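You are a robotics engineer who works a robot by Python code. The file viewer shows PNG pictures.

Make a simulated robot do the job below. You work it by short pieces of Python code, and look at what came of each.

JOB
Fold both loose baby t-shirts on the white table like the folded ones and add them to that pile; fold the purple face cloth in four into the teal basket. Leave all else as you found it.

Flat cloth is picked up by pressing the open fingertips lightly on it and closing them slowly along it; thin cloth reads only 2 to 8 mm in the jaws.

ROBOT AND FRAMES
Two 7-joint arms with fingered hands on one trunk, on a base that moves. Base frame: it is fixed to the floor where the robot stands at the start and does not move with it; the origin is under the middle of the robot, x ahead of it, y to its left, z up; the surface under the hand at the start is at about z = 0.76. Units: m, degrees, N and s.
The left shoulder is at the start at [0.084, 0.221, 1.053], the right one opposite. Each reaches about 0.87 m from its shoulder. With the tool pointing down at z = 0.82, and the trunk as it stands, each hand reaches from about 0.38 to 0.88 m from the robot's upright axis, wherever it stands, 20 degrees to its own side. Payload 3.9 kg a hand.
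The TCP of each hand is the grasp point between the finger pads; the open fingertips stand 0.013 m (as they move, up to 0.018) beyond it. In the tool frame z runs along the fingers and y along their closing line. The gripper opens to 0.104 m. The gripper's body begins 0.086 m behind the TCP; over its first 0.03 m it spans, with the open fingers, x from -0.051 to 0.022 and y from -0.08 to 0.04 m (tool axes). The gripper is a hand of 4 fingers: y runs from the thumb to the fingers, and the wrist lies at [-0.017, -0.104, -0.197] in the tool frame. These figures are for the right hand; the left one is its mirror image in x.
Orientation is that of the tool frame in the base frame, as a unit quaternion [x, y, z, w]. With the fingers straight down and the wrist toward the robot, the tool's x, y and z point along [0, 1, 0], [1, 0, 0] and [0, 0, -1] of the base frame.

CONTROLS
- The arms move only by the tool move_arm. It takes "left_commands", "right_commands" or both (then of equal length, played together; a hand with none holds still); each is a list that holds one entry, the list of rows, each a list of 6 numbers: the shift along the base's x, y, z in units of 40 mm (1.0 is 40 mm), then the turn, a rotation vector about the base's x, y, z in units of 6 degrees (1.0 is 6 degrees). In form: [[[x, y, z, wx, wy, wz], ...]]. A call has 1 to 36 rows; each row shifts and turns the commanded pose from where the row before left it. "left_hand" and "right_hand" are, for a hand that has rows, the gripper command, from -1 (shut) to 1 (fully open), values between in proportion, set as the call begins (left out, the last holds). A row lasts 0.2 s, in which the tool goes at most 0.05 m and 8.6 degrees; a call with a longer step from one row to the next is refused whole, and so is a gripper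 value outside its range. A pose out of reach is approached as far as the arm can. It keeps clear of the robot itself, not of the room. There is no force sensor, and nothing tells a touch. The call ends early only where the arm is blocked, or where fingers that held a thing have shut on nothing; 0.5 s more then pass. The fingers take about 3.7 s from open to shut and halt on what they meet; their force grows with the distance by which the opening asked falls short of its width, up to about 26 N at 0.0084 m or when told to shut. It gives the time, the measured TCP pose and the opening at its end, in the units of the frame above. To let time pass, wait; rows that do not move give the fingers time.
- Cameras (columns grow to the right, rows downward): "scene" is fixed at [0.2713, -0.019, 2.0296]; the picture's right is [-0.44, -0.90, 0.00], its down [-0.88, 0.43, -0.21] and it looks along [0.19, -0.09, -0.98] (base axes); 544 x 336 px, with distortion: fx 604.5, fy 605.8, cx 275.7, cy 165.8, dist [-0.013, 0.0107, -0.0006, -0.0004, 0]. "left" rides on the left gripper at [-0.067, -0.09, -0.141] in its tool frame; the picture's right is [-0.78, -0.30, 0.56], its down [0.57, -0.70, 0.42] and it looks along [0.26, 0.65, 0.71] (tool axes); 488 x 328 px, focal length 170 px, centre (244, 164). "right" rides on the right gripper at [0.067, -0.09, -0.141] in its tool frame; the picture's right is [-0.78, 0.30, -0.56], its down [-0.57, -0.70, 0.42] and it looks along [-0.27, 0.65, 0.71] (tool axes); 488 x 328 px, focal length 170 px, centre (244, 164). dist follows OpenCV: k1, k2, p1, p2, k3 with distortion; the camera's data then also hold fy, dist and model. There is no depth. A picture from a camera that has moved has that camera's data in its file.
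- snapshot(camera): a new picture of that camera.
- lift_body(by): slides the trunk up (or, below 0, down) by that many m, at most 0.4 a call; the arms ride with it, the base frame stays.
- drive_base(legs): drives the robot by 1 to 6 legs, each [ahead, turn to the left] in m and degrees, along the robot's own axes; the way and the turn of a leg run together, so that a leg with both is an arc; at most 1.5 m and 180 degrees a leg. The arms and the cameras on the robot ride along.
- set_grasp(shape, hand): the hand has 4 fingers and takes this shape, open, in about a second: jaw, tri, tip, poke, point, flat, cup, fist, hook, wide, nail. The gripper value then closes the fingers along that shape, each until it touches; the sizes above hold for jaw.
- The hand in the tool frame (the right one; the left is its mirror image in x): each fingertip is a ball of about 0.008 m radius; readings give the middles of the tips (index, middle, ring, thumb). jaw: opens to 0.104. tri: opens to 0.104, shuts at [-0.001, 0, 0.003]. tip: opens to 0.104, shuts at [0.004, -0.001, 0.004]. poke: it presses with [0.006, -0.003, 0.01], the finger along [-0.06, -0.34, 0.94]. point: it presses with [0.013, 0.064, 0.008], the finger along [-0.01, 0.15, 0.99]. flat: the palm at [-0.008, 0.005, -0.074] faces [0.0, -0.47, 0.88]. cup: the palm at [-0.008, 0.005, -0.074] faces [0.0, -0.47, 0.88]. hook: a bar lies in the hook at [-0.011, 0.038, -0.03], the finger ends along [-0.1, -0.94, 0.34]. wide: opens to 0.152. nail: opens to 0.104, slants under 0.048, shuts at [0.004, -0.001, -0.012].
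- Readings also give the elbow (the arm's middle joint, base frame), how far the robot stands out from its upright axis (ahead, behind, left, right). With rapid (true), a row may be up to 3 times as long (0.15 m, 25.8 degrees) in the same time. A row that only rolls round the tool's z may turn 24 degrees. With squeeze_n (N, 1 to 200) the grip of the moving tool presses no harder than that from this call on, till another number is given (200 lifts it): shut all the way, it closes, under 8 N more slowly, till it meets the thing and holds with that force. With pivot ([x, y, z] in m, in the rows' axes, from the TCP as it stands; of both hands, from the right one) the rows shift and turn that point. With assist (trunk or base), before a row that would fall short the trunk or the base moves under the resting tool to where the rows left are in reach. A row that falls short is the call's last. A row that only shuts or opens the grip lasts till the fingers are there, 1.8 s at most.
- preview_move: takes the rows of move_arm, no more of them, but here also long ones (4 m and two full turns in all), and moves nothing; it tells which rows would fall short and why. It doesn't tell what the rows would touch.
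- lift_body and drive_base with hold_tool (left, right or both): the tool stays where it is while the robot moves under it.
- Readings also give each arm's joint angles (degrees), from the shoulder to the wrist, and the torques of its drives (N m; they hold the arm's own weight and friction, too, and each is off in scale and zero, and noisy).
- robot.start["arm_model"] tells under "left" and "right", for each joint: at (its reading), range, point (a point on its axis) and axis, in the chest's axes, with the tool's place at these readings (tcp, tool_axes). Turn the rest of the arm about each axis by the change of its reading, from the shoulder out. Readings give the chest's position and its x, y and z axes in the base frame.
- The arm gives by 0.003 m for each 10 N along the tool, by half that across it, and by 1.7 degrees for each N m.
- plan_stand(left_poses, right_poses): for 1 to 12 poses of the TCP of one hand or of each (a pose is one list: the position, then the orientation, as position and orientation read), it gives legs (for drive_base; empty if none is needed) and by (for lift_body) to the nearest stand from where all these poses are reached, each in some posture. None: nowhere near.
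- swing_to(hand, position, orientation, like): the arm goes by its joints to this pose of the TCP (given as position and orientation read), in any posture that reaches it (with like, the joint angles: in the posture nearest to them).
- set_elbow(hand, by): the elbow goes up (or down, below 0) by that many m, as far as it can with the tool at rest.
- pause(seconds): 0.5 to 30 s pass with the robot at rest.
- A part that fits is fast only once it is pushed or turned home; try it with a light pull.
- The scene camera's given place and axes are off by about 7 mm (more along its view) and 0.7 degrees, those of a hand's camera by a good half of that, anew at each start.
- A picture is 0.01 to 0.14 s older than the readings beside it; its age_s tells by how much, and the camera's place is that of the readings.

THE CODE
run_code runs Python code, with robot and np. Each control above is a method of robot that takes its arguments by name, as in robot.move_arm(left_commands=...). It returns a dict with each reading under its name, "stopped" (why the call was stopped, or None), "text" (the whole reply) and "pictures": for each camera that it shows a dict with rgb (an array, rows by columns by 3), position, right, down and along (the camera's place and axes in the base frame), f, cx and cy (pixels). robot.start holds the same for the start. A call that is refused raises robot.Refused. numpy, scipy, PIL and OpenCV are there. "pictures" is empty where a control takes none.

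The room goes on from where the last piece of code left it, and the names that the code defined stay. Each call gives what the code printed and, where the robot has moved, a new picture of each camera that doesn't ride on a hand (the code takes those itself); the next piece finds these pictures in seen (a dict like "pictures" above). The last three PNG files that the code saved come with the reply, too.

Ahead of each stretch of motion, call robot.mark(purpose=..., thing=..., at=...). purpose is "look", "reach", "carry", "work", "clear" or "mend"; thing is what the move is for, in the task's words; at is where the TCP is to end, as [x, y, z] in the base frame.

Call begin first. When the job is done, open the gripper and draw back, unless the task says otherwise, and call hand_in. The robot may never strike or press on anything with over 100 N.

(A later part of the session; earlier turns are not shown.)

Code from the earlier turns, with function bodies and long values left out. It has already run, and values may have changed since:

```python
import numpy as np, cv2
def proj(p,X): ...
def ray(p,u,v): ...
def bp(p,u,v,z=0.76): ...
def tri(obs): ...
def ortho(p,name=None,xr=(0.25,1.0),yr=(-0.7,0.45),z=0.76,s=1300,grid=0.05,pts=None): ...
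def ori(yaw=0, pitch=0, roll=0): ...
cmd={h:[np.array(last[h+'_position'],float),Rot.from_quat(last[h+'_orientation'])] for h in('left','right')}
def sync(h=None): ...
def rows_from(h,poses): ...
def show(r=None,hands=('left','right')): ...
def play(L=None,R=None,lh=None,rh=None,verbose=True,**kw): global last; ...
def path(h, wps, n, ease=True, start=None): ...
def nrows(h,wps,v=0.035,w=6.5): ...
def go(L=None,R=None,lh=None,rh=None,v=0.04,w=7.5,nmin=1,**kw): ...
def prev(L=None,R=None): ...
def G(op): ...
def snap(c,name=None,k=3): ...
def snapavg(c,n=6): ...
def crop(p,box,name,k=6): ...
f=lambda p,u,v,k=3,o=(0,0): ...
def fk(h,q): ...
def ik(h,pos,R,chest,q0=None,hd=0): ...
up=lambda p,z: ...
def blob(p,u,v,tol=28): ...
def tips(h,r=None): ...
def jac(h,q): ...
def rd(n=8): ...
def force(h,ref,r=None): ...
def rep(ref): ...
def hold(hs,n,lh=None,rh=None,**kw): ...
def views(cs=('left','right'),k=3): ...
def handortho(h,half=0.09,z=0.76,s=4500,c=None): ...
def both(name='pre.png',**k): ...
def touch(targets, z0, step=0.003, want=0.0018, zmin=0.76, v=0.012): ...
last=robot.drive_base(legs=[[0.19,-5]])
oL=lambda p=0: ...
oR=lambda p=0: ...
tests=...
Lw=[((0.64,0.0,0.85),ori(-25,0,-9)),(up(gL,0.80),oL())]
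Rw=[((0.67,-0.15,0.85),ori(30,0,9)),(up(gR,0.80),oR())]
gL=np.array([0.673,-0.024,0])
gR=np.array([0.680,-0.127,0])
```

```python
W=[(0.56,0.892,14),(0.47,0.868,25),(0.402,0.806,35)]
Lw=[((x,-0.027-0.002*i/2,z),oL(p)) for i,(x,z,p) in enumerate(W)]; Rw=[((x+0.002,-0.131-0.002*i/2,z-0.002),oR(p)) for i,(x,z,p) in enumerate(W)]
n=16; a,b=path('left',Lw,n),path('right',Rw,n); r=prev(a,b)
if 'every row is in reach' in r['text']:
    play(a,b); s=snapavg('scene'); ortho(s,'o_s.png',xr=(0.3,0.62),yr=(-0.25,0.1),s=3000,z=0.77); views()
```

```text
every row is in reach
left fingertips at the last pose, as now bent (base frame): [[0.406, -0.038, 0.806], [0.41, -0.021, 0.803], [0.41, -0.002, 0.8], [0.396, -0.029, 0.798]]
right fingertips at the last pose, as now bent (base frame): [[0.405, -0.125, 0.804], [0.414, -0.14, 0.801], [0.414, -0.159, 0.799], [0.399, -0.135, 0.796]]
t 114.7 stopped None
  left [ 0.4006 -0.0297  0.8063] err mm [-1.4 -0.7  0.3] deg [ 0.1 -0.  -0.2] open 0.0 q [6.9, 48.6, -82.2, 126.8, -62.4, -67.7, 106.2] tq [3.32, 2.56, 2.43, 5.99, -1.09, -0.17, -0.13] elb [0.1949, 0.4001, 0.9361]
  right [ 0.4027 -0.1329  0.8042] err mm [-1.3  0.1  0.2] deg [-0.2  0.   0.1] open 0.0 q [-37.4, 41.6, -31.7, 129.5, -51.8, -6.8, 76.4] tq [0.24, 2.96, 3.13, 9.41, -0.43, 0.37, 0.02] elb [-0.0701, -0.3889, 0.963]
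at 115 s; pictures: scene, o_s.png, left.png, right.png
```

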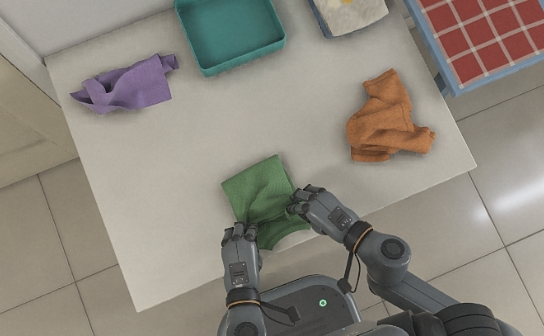

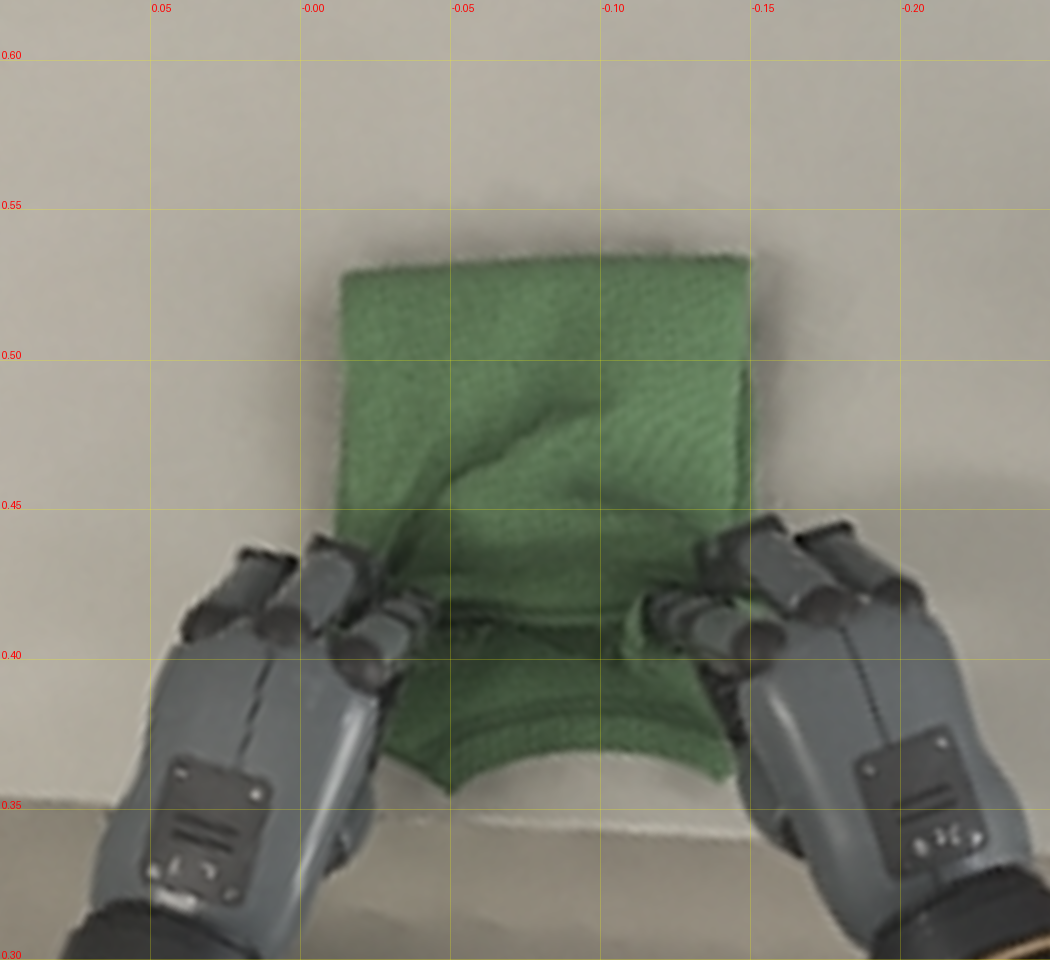

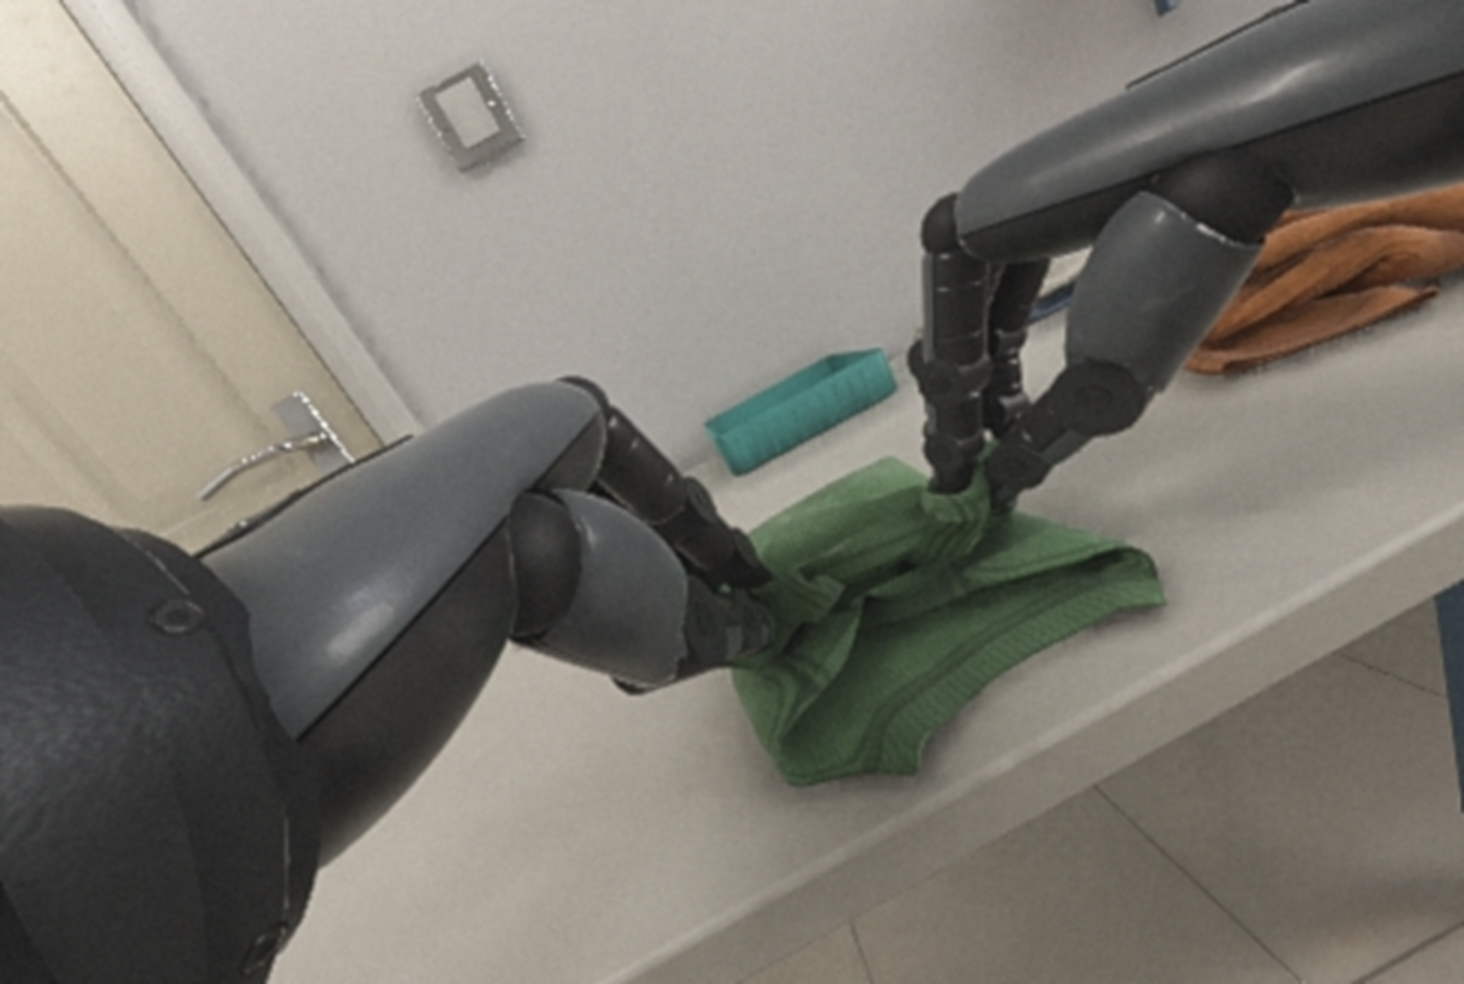

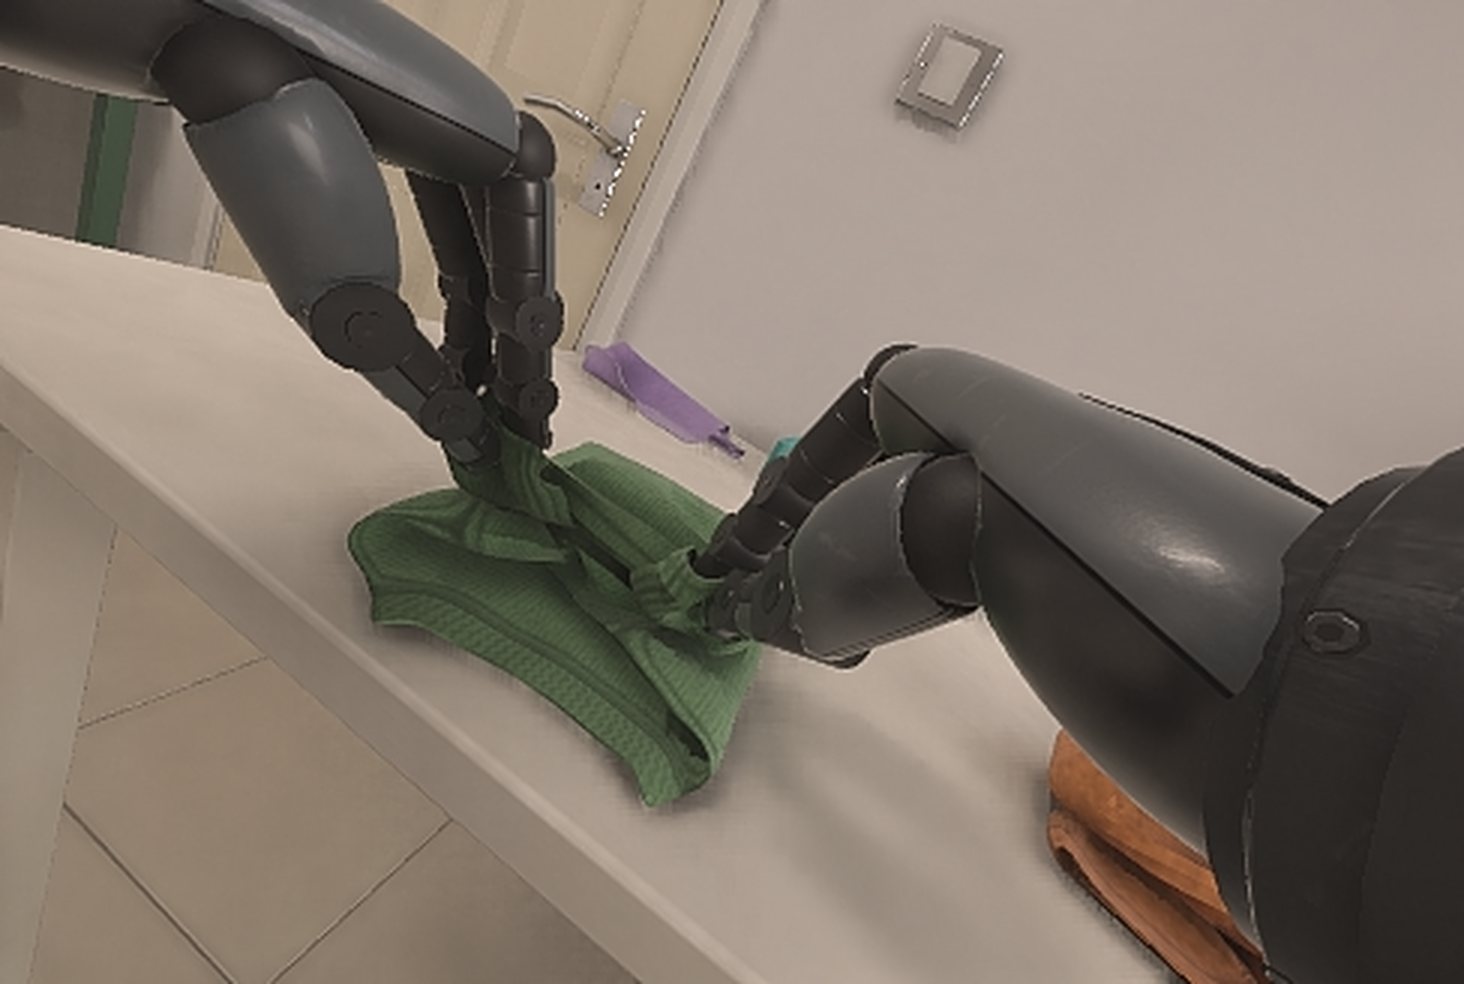

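```python
go(L=[((0.390,-0.028,0.794),oL(36))],R=[((0.392,-0.135,0.792),oR(36))],v=0.01,verbose=False)
robot.mark(purpose='clear',thing='green t-shirt',at=[0.40,0.08,0.88])
hold('lr',1,G(0.024),G(0.024),verbose=False)
Lw=[((0.368,-0.024,0.797),oL(36)),((0.365,-0.005,0.835),oL(32)),((0.45,0.14,0.89),ori(-15,20,-4))]
Rw=[((0.370,-0.139,0.795),oR(36)),((0.372,-0.15,0.835),oR(32)),((0.47,-0.19,0.88),ori(12,15,4))]
n=12; a,b=path('left',Lw,n),path('right',Rw,n); r=prev(a,b)
if 'every row is in reach' in r['text']:
    play(a,b); s=snapavg('scene'); ortho(s,'o_s.png',xr=(0.3,0.62),yr=(-0.25,0.1),s=3000,z=0.775); views()
```

```text
left hand would fall short: row 4, 5, 6, 7, 8, 9, 10, 11, 12 (row 4: the arm would meet the robot's body; short by 0.012 m and 1.0 degrees; the last pose is in reach with the trunk moved by 0.05 m; with assist the robot looks for a place from which the rows are in reach)
left fingertips at the last pose, as now bent (base frame): [[0.466, 0.126, 0.894], [0.472, 0.145, 0.893], [0.475, 0.165, 0.895], [0.431, 0.144, 0.88]]
right fingertips at the last pose, as now bent (base frame): [[0.487, -0.177, 0.882], [0.491, -0.197, 0.881], [0.495, -0.216, 0.882], [0.45, -0.193, 0.872]]
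at 117 s; pictures: scene
```

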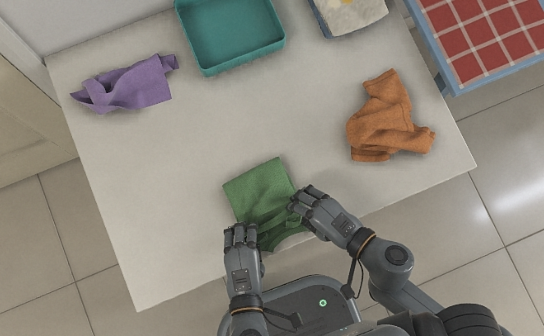

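```python
Lw=[((0.373,-0.022,0.798),oL(32)),((0.385,0.005,0.838),oL(24)),((0.48,0.15,0.89),ori(-15,12,-4))]
Rw=[((0.373,-0.139,0.796),oR(34)),((0.385,-0.155,0.838),oR(26)),((0.50,-0.20,0.88),ori(12,10,4))]
n=12; a,b=path('left',Lw,n),path('right',Rw,n); r=prev(a,b)
if 'every row is in reach' in r['text']:
    play(a,b); s=snapavg('scene'); ortho(s,'o_s.png',xr=(0.3,0.62),yr=(-0.25,0.1),s=3000,z=0.775); views()
```

```text
left hand would fall short: row 3, 4, 5, 9, 10, 11 (row 3: the arm would meet the robot's body; short by 0.011 m and 2.0 degrees; another posture of the arm reaches the last pose; with assist the robot looks for a place from which the rows are in reach)
left fingertips at the last pose, as now bent (base frame): [[0.497, 0.136, 0.891], [0.502, 0.155, 0.89], [0.506, 0.175, 0.893], [0.46, 0.154, 0.883]]
right fingertips at the last pose, as now bent (base frame): [[0.517, -0.187, 0.88], [0.521, -0.206, 0.879], [0.525, -0.226, 0.881], [0.479, -0.204, 0.874]]
at 117 s; pictures: scene
```

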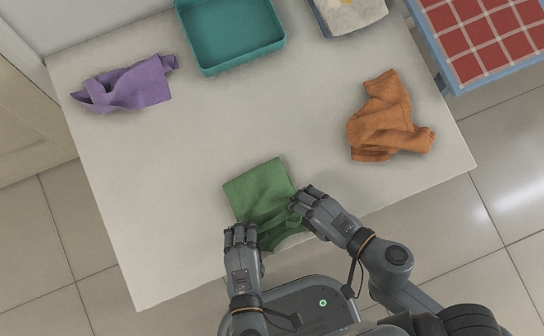

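```python
a=path('left',[((0.375,-0.022,0.795),ori(-20,36,-11))],3); b=path('right',[((0.373,-0.139,0.794),oR(36))],3)
r=prev(a,b)
if 'every row is in reach' in r['text']:
    play(a,b,verbose=False)
    last=robot.lift_body(by=0.05); sync()
    Lw=[((0.42,0.05,0.865),ori(-22,26,-7)),((0.52,0.16,0.89),ori(-18,10,0))]
    Rw=[((0.42,-0.17,0.865),oR(26)),((0.52,-0.21,0.88),ori(8,8,2))]
    a,b=path('left',Lw,8),path('right',Rw,8); r=prev(a,b)
    if 'every row is in reach' in r['text']: play(a,b)
    s=snapavg('scene'); ortho(s,'o_s.png',xr=(0.3,0.62),yr=(-0.25,0.1),s=3000,z=0.775); views()
```

```text
every row is in reach
left fingertips at the last pose, as now bent (base frame): [[0.389, -0.035, 0.805], [0.396, -0.017, 0.802], [0.401, 0.003, 0.801], [0.359, -0.02, 0.781]]
right fingertips at the last pose, as now bent (base frame): [[0.387, -0.125, 0.804], [0.394, -0.144, 0.8], [0.4, -0.163, 0.799], [0.357, -0.142, 0.78]]
every row is in reach
left fingertips at the last pose, as now bent (base frame): [[0.537, 0.145, 0.89], [0.543, 0.164, 0.89], [0.549, 0.184, 0.894], [0.501, 0.166, 0.884]]
right fingertips at the last pose, as now bent (base frame): [[0.539, -0.198, 0.879], [0.541, -0.218, 0.879], [0.544, -0.238, 0.881], [0.5, -0.212, 0.874]]
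t 121.0 stopped None
  left [0.5208 0.16   0.891 ] err mm [ 0.8 -0.   1. ] deg [-0.1 -0.3 -0.5] open 0.0247 q [29.1, 95.0, -71.1, 140.2, -1.4, -40.4, 90.8] tq [7.05, 8.07, 5.76, 1.87, -0.98, -0.09, -0.01] elb [0.226, 0.4859, 1.212]
  right [ 0.5192 -0.2093  0.88  ] err mm [-0.8  0.7  0. ] deg [-0.4  0.1  0.2] open 0.0248 q [22.6, 74.5, -57.2, 134.8, 12.1, -53.0, 72.6] tq [10.17, 6.25, 10.25, 4.63, -1.59, 0.35, -0.01] elb [0.167, -0.5091, 1.1159]
at 121 s; pictures: scene, o_s.png, left.png, right.png
```

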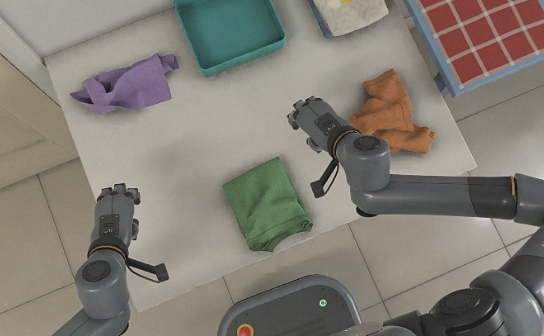

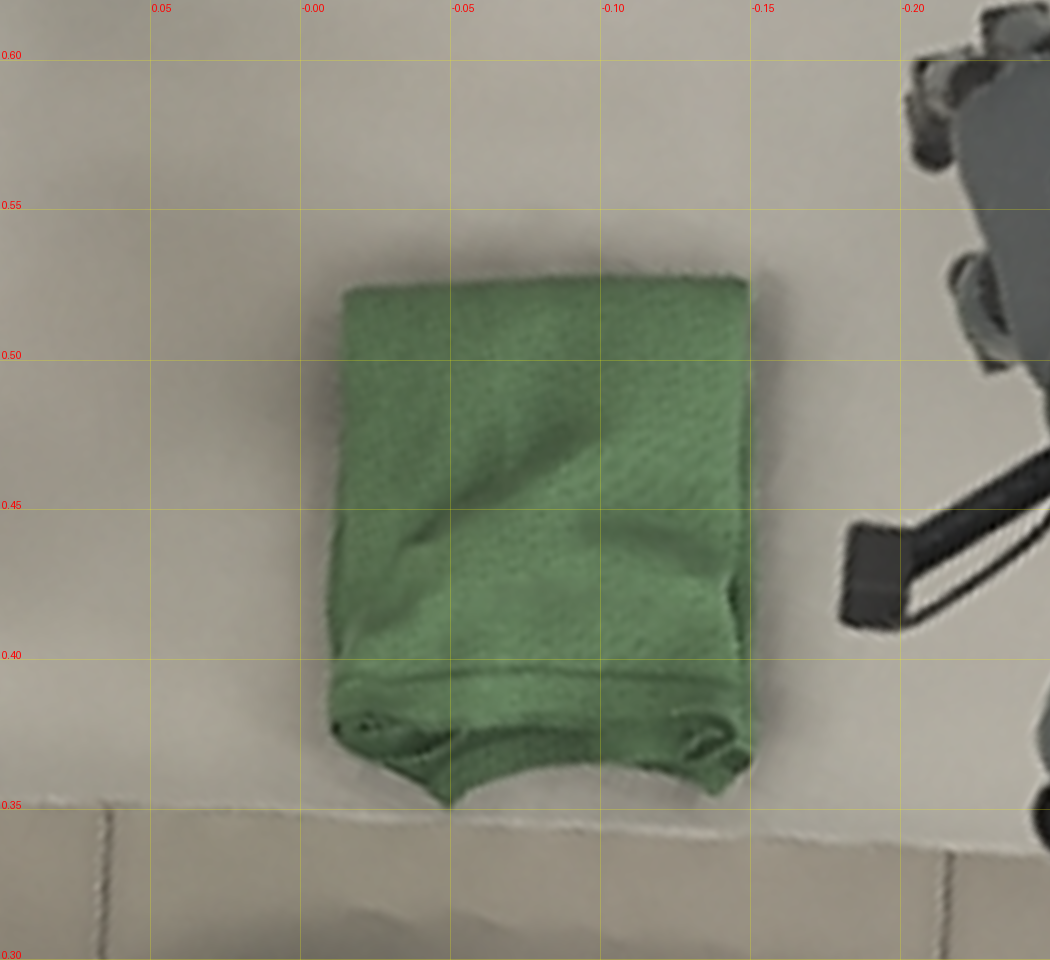

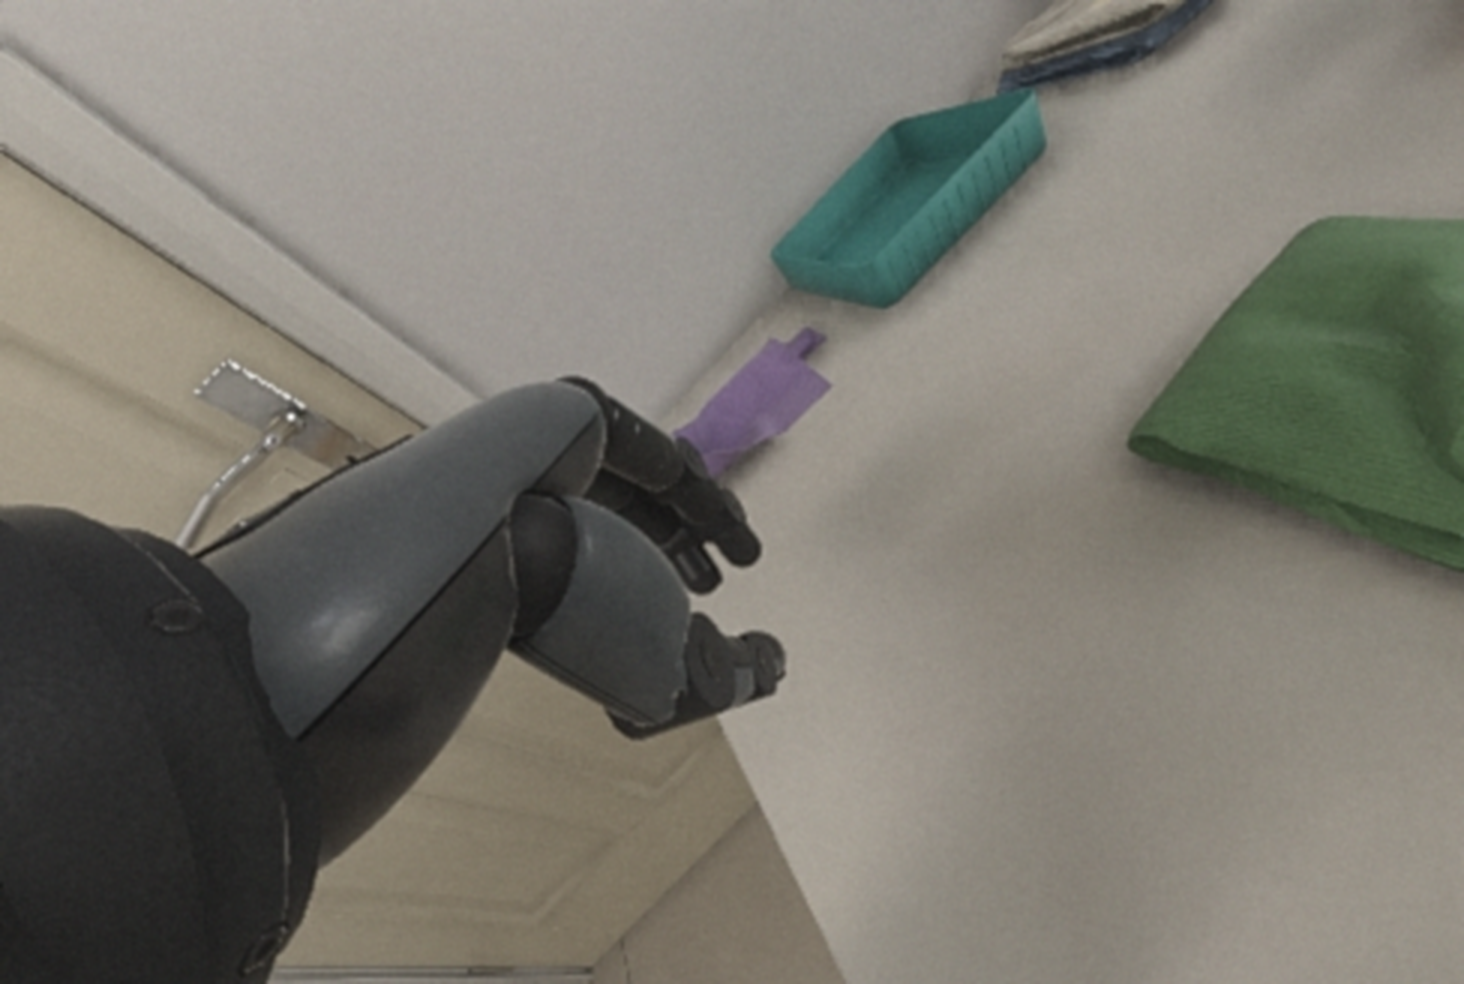

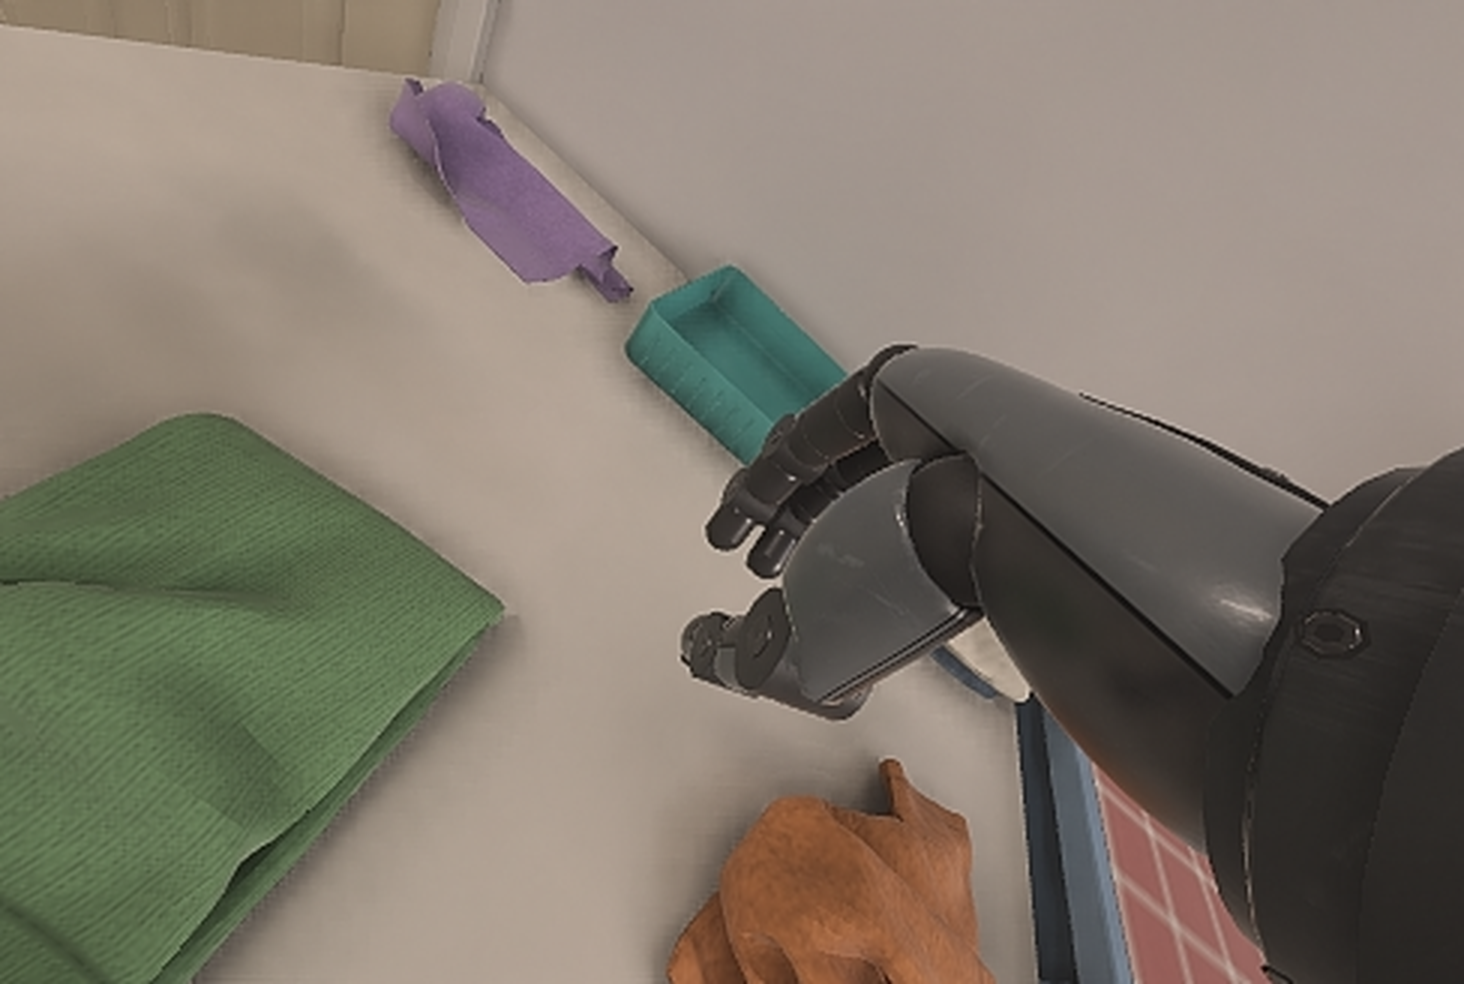

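```python
gR=np.array([0.509,-0.080,0])
robot.mark(purpose='reach',thing='folded green t-shirt (fold edge)',at=list(up(gR,0.772)))
go(R=[((0.512,-0.11,0.85),ori(3,2)),(up(gR,0.812),ori(1.5))],rh=G(0.036))
handortho('right',z=0.768).save('pre.png'); views(('left',))
```

```text
t 122.5 stopped None
  right [ 0.5087 -0.0793  0.8126] err mm [-0.3  0.7  0.6] deg [-0.1  0.1  0.1] open 0.0356 q [32.9, 42.9, -72.2, 120.8, 6.7, -77.7, 79.1] tq [11.2, 2.0, 9.95, 6.21, -1.94, 0.39, -0.01] elb [0.2521, -0.411, 1.0163]
at 122 s; pictures: scene, pre.png, left.png
```

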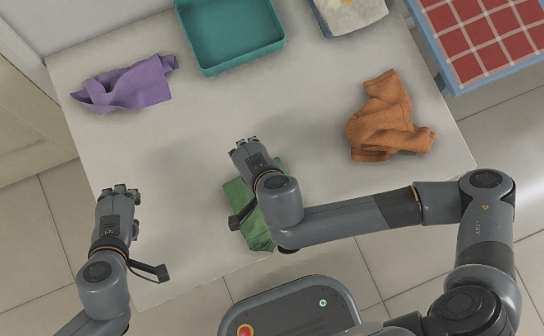

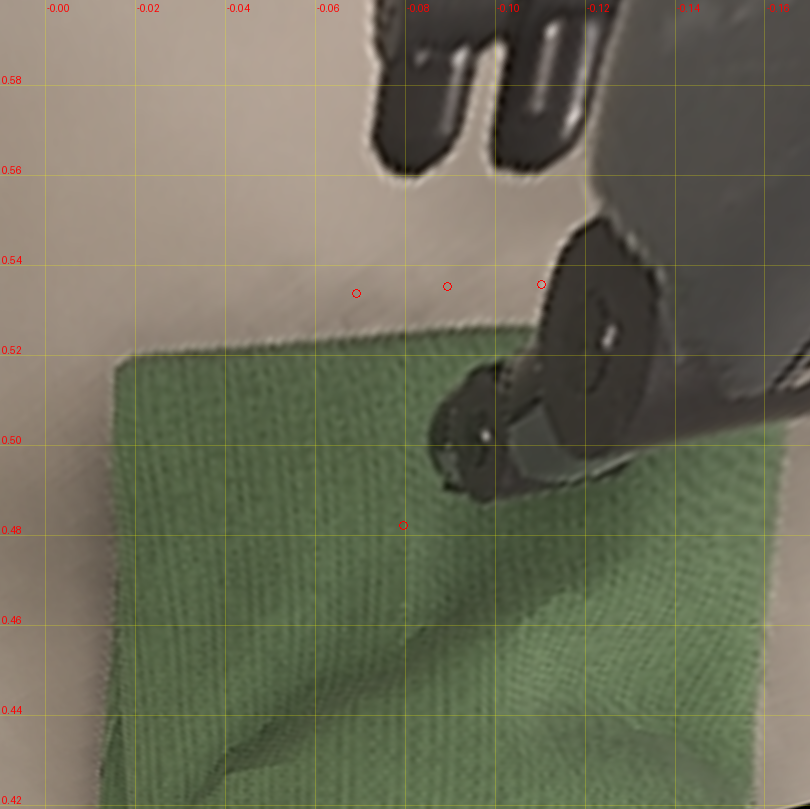

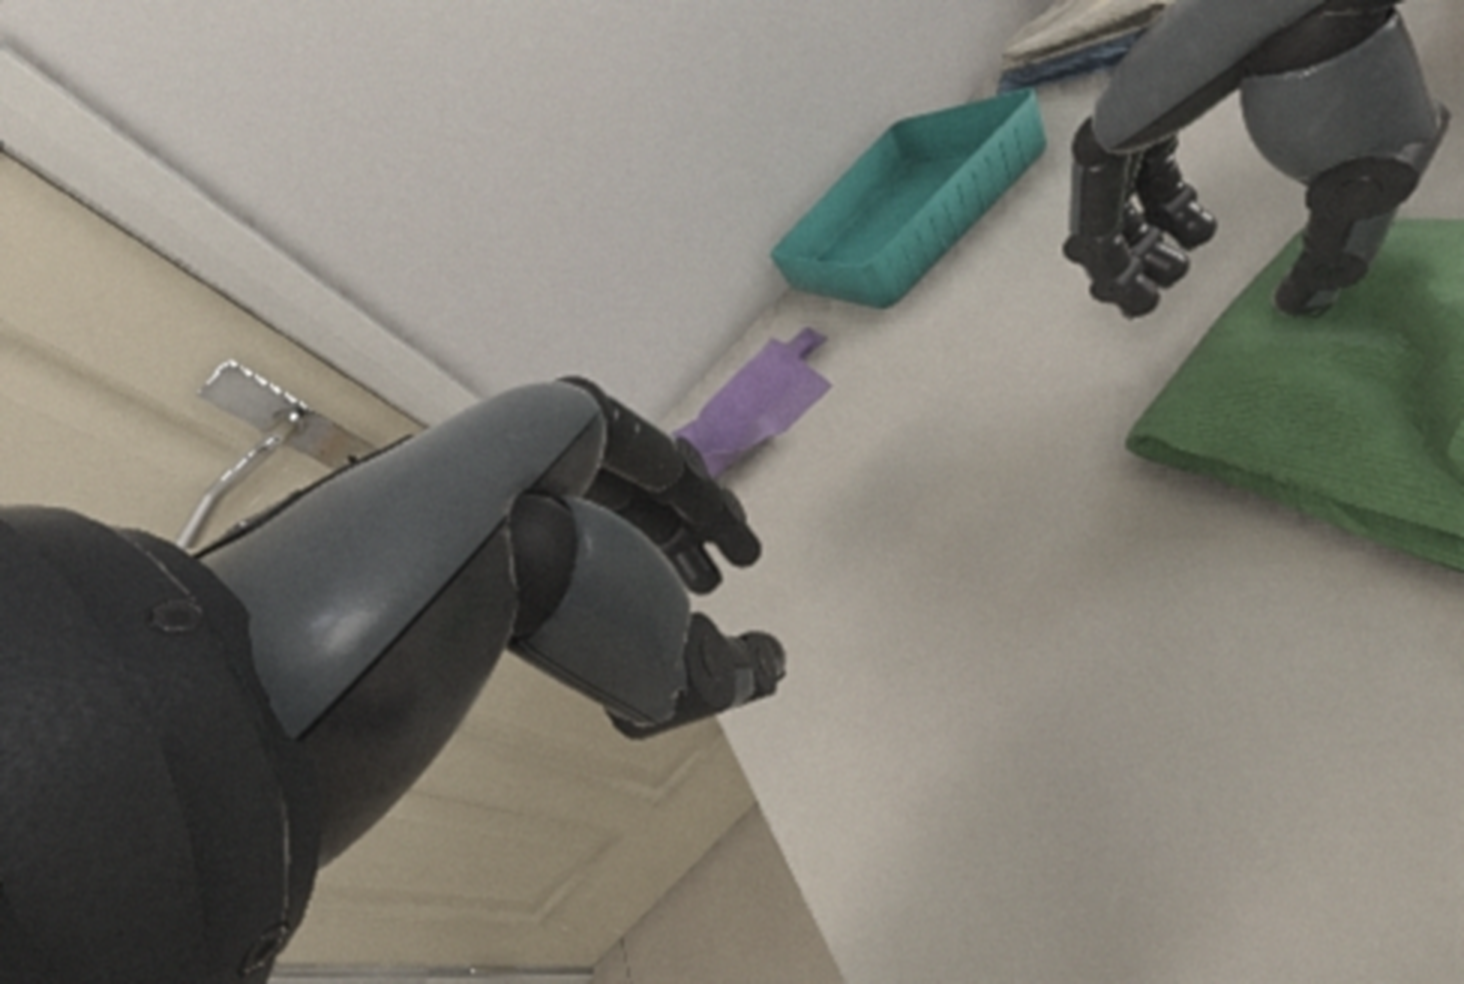

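```python
gR=np.array([0.508,-0.083,0])
z=touch({'right':(gR,ori(3,-3))},{'right':0.769})
hold('r',1,None,-1)
robot.mark(purpose='carry',thing='folded green t-shirt (to the pile)',at=[0.725,-0.438,0.825])
go(R=[((0.512,-0.083,0.81),ori(3,-3)),((0.525,-0.085,0.86),ori(2,0))],v=0.016)
views()
```

```text
touch {'right': (0.769, np.float64(4.7))}
t 126.2 stopped None
  right [ 0.5069 -0.0814  0.7732] err mm [-1.1  1.6  4.2] deg [ 0.1  0.2 -0. ] open 0.0 q [31.5, 41.6, -73.2, 115.2, 8.2, -72.5, 77.2] tq [8.66, 3.37, 6.58, 3.2, -0.88, 0.01, -0.03] elb [0.2471, -0.4071, 1.008]
t 128.3 stopped None
  right [ 0.5252 -0.0844  0.8599] err mm [ 0.2  0.6 -0.1] deg [-0.2  0.2  0.5] open 0.0 q [36.4, 44.4, -67.1, 124.6, 14.2, -81.3, 75.2] tq [12.85, 1.8, 10.48, 5.62, -1.84, 0.22, 0.03] elb [0.2659, -0.4159, 1.0319]
at 129 s; pictures: scene, left.png, right.png
```

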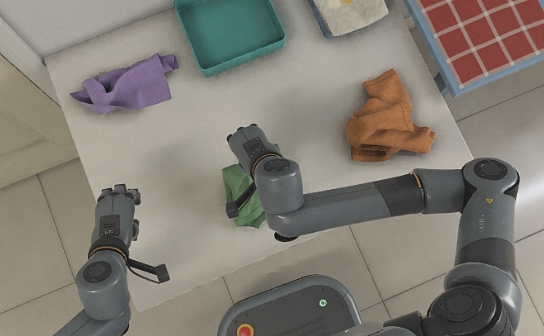

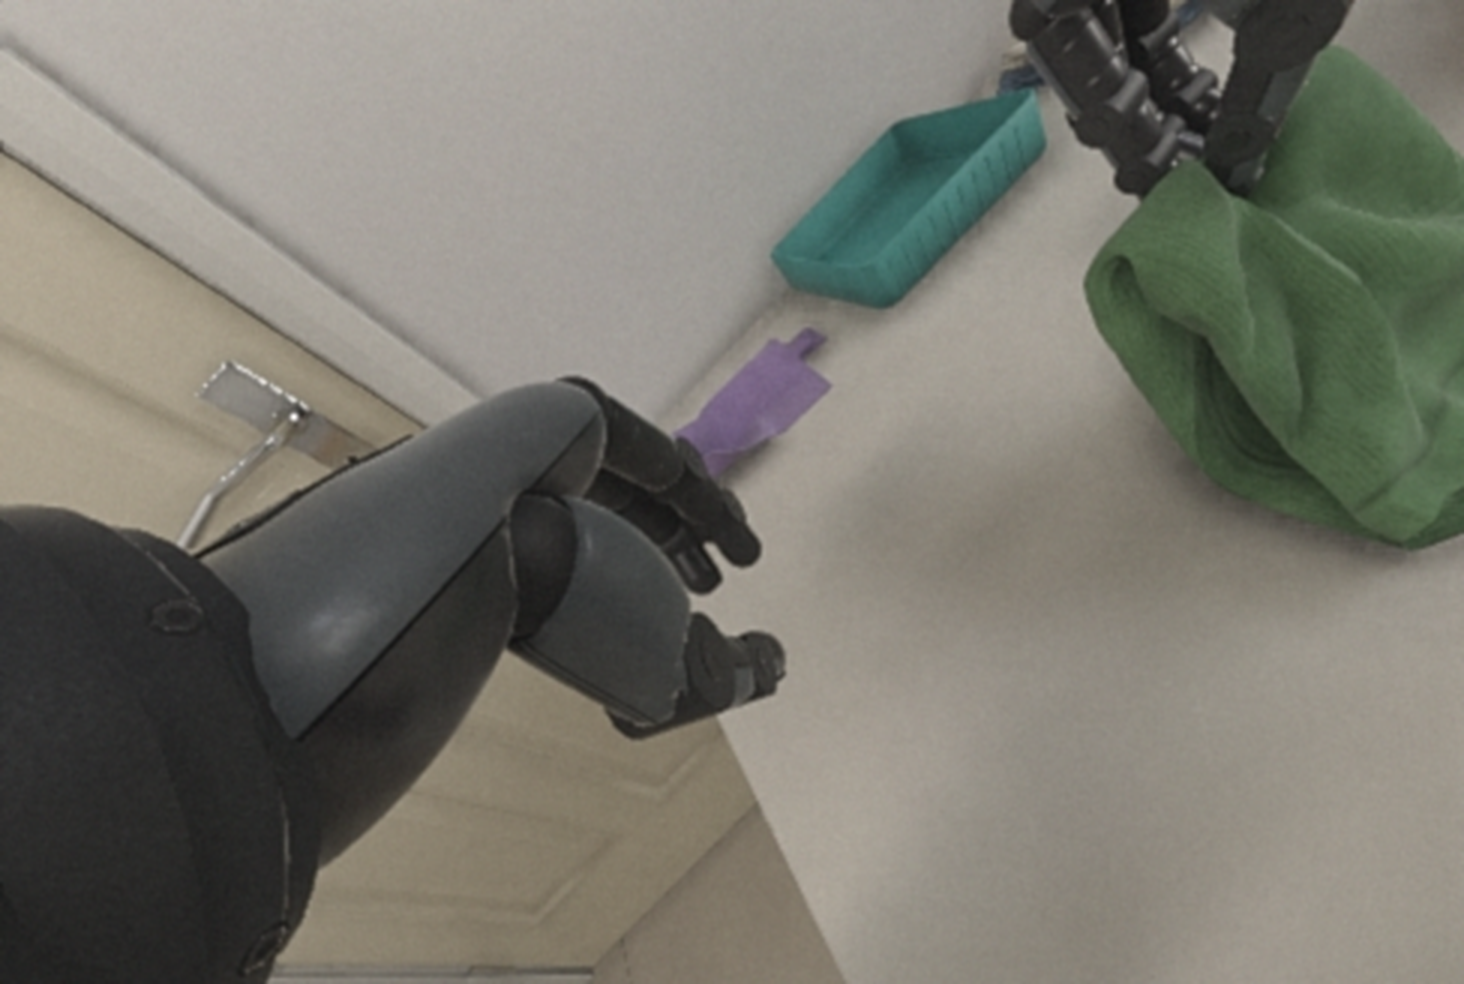

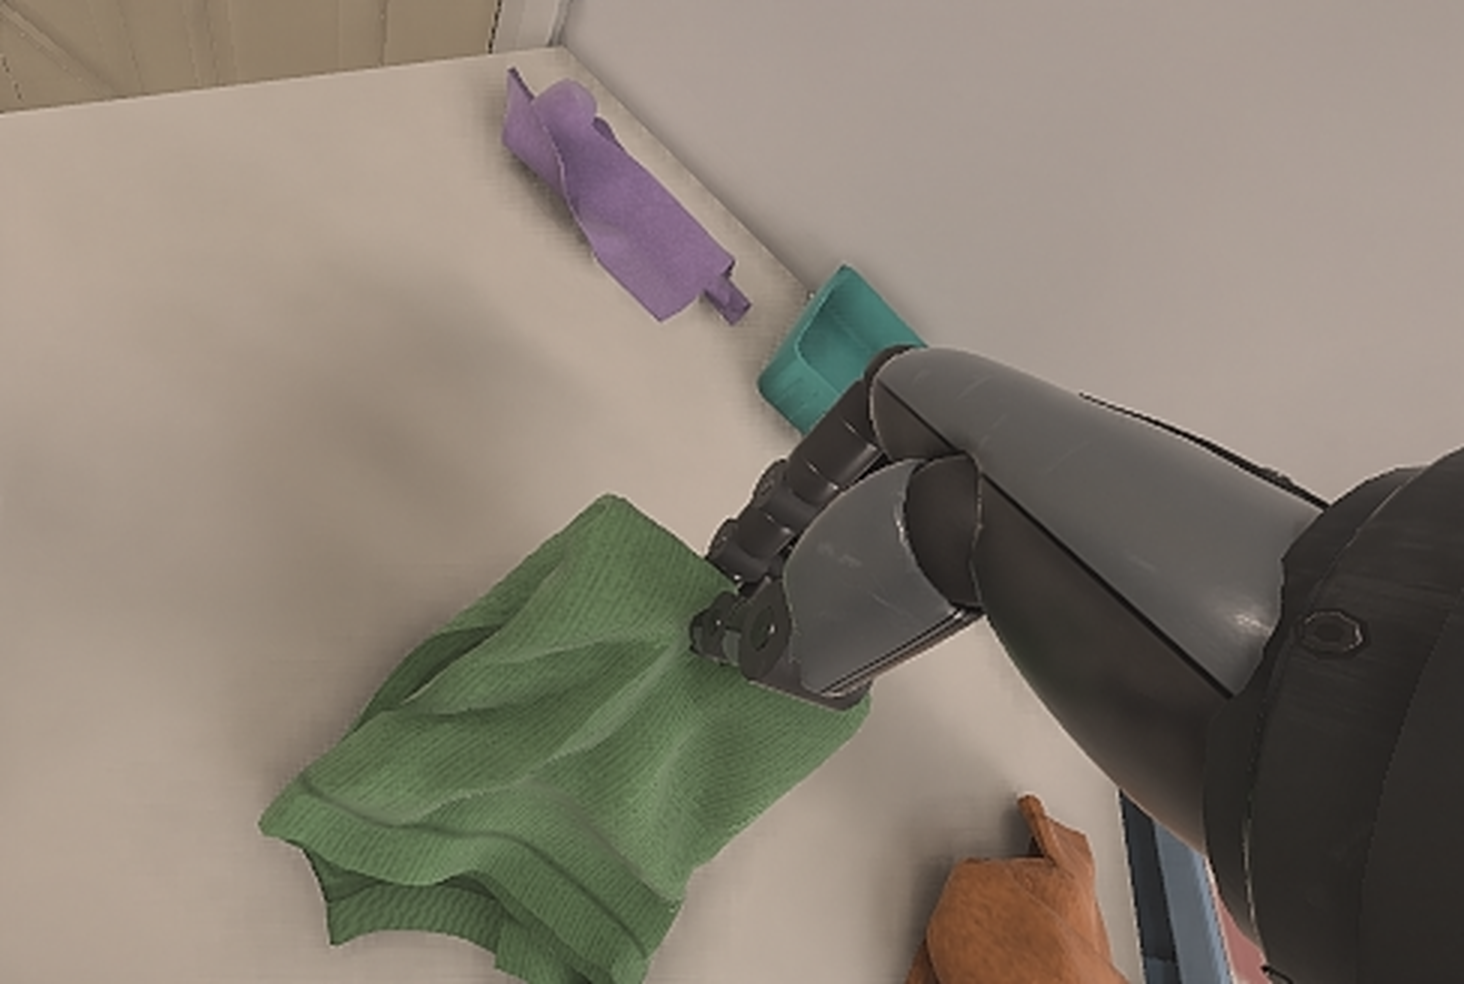

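```python
go(R=[((0.55,-0.10,0.95),ori(1,8)),((0.66,-0.28,0.995),ori(-1,28))],v=0.028)
views(); crop(snapavg('scene'),(240,0,460,150),'z1.png',6)
```

```text
t 132.0 stopped None
  right [ 0.6602 -0.2801  0.995 ] err mm [ 0.2 -0.1  0. ] deg [-0.6  0.  -0.1] open 0.0 q [27.9, 69.5, -44.5, 120.1, 5.8, -49.3, 74.4] tq [13.52, 7.36, 13.07, 3.26, -1.79, 0.34, 0.02] elb [0.1961, -0.4991, 1.1109]
at 133 s; pictures: scene, left.png, right.png, z1.png
```

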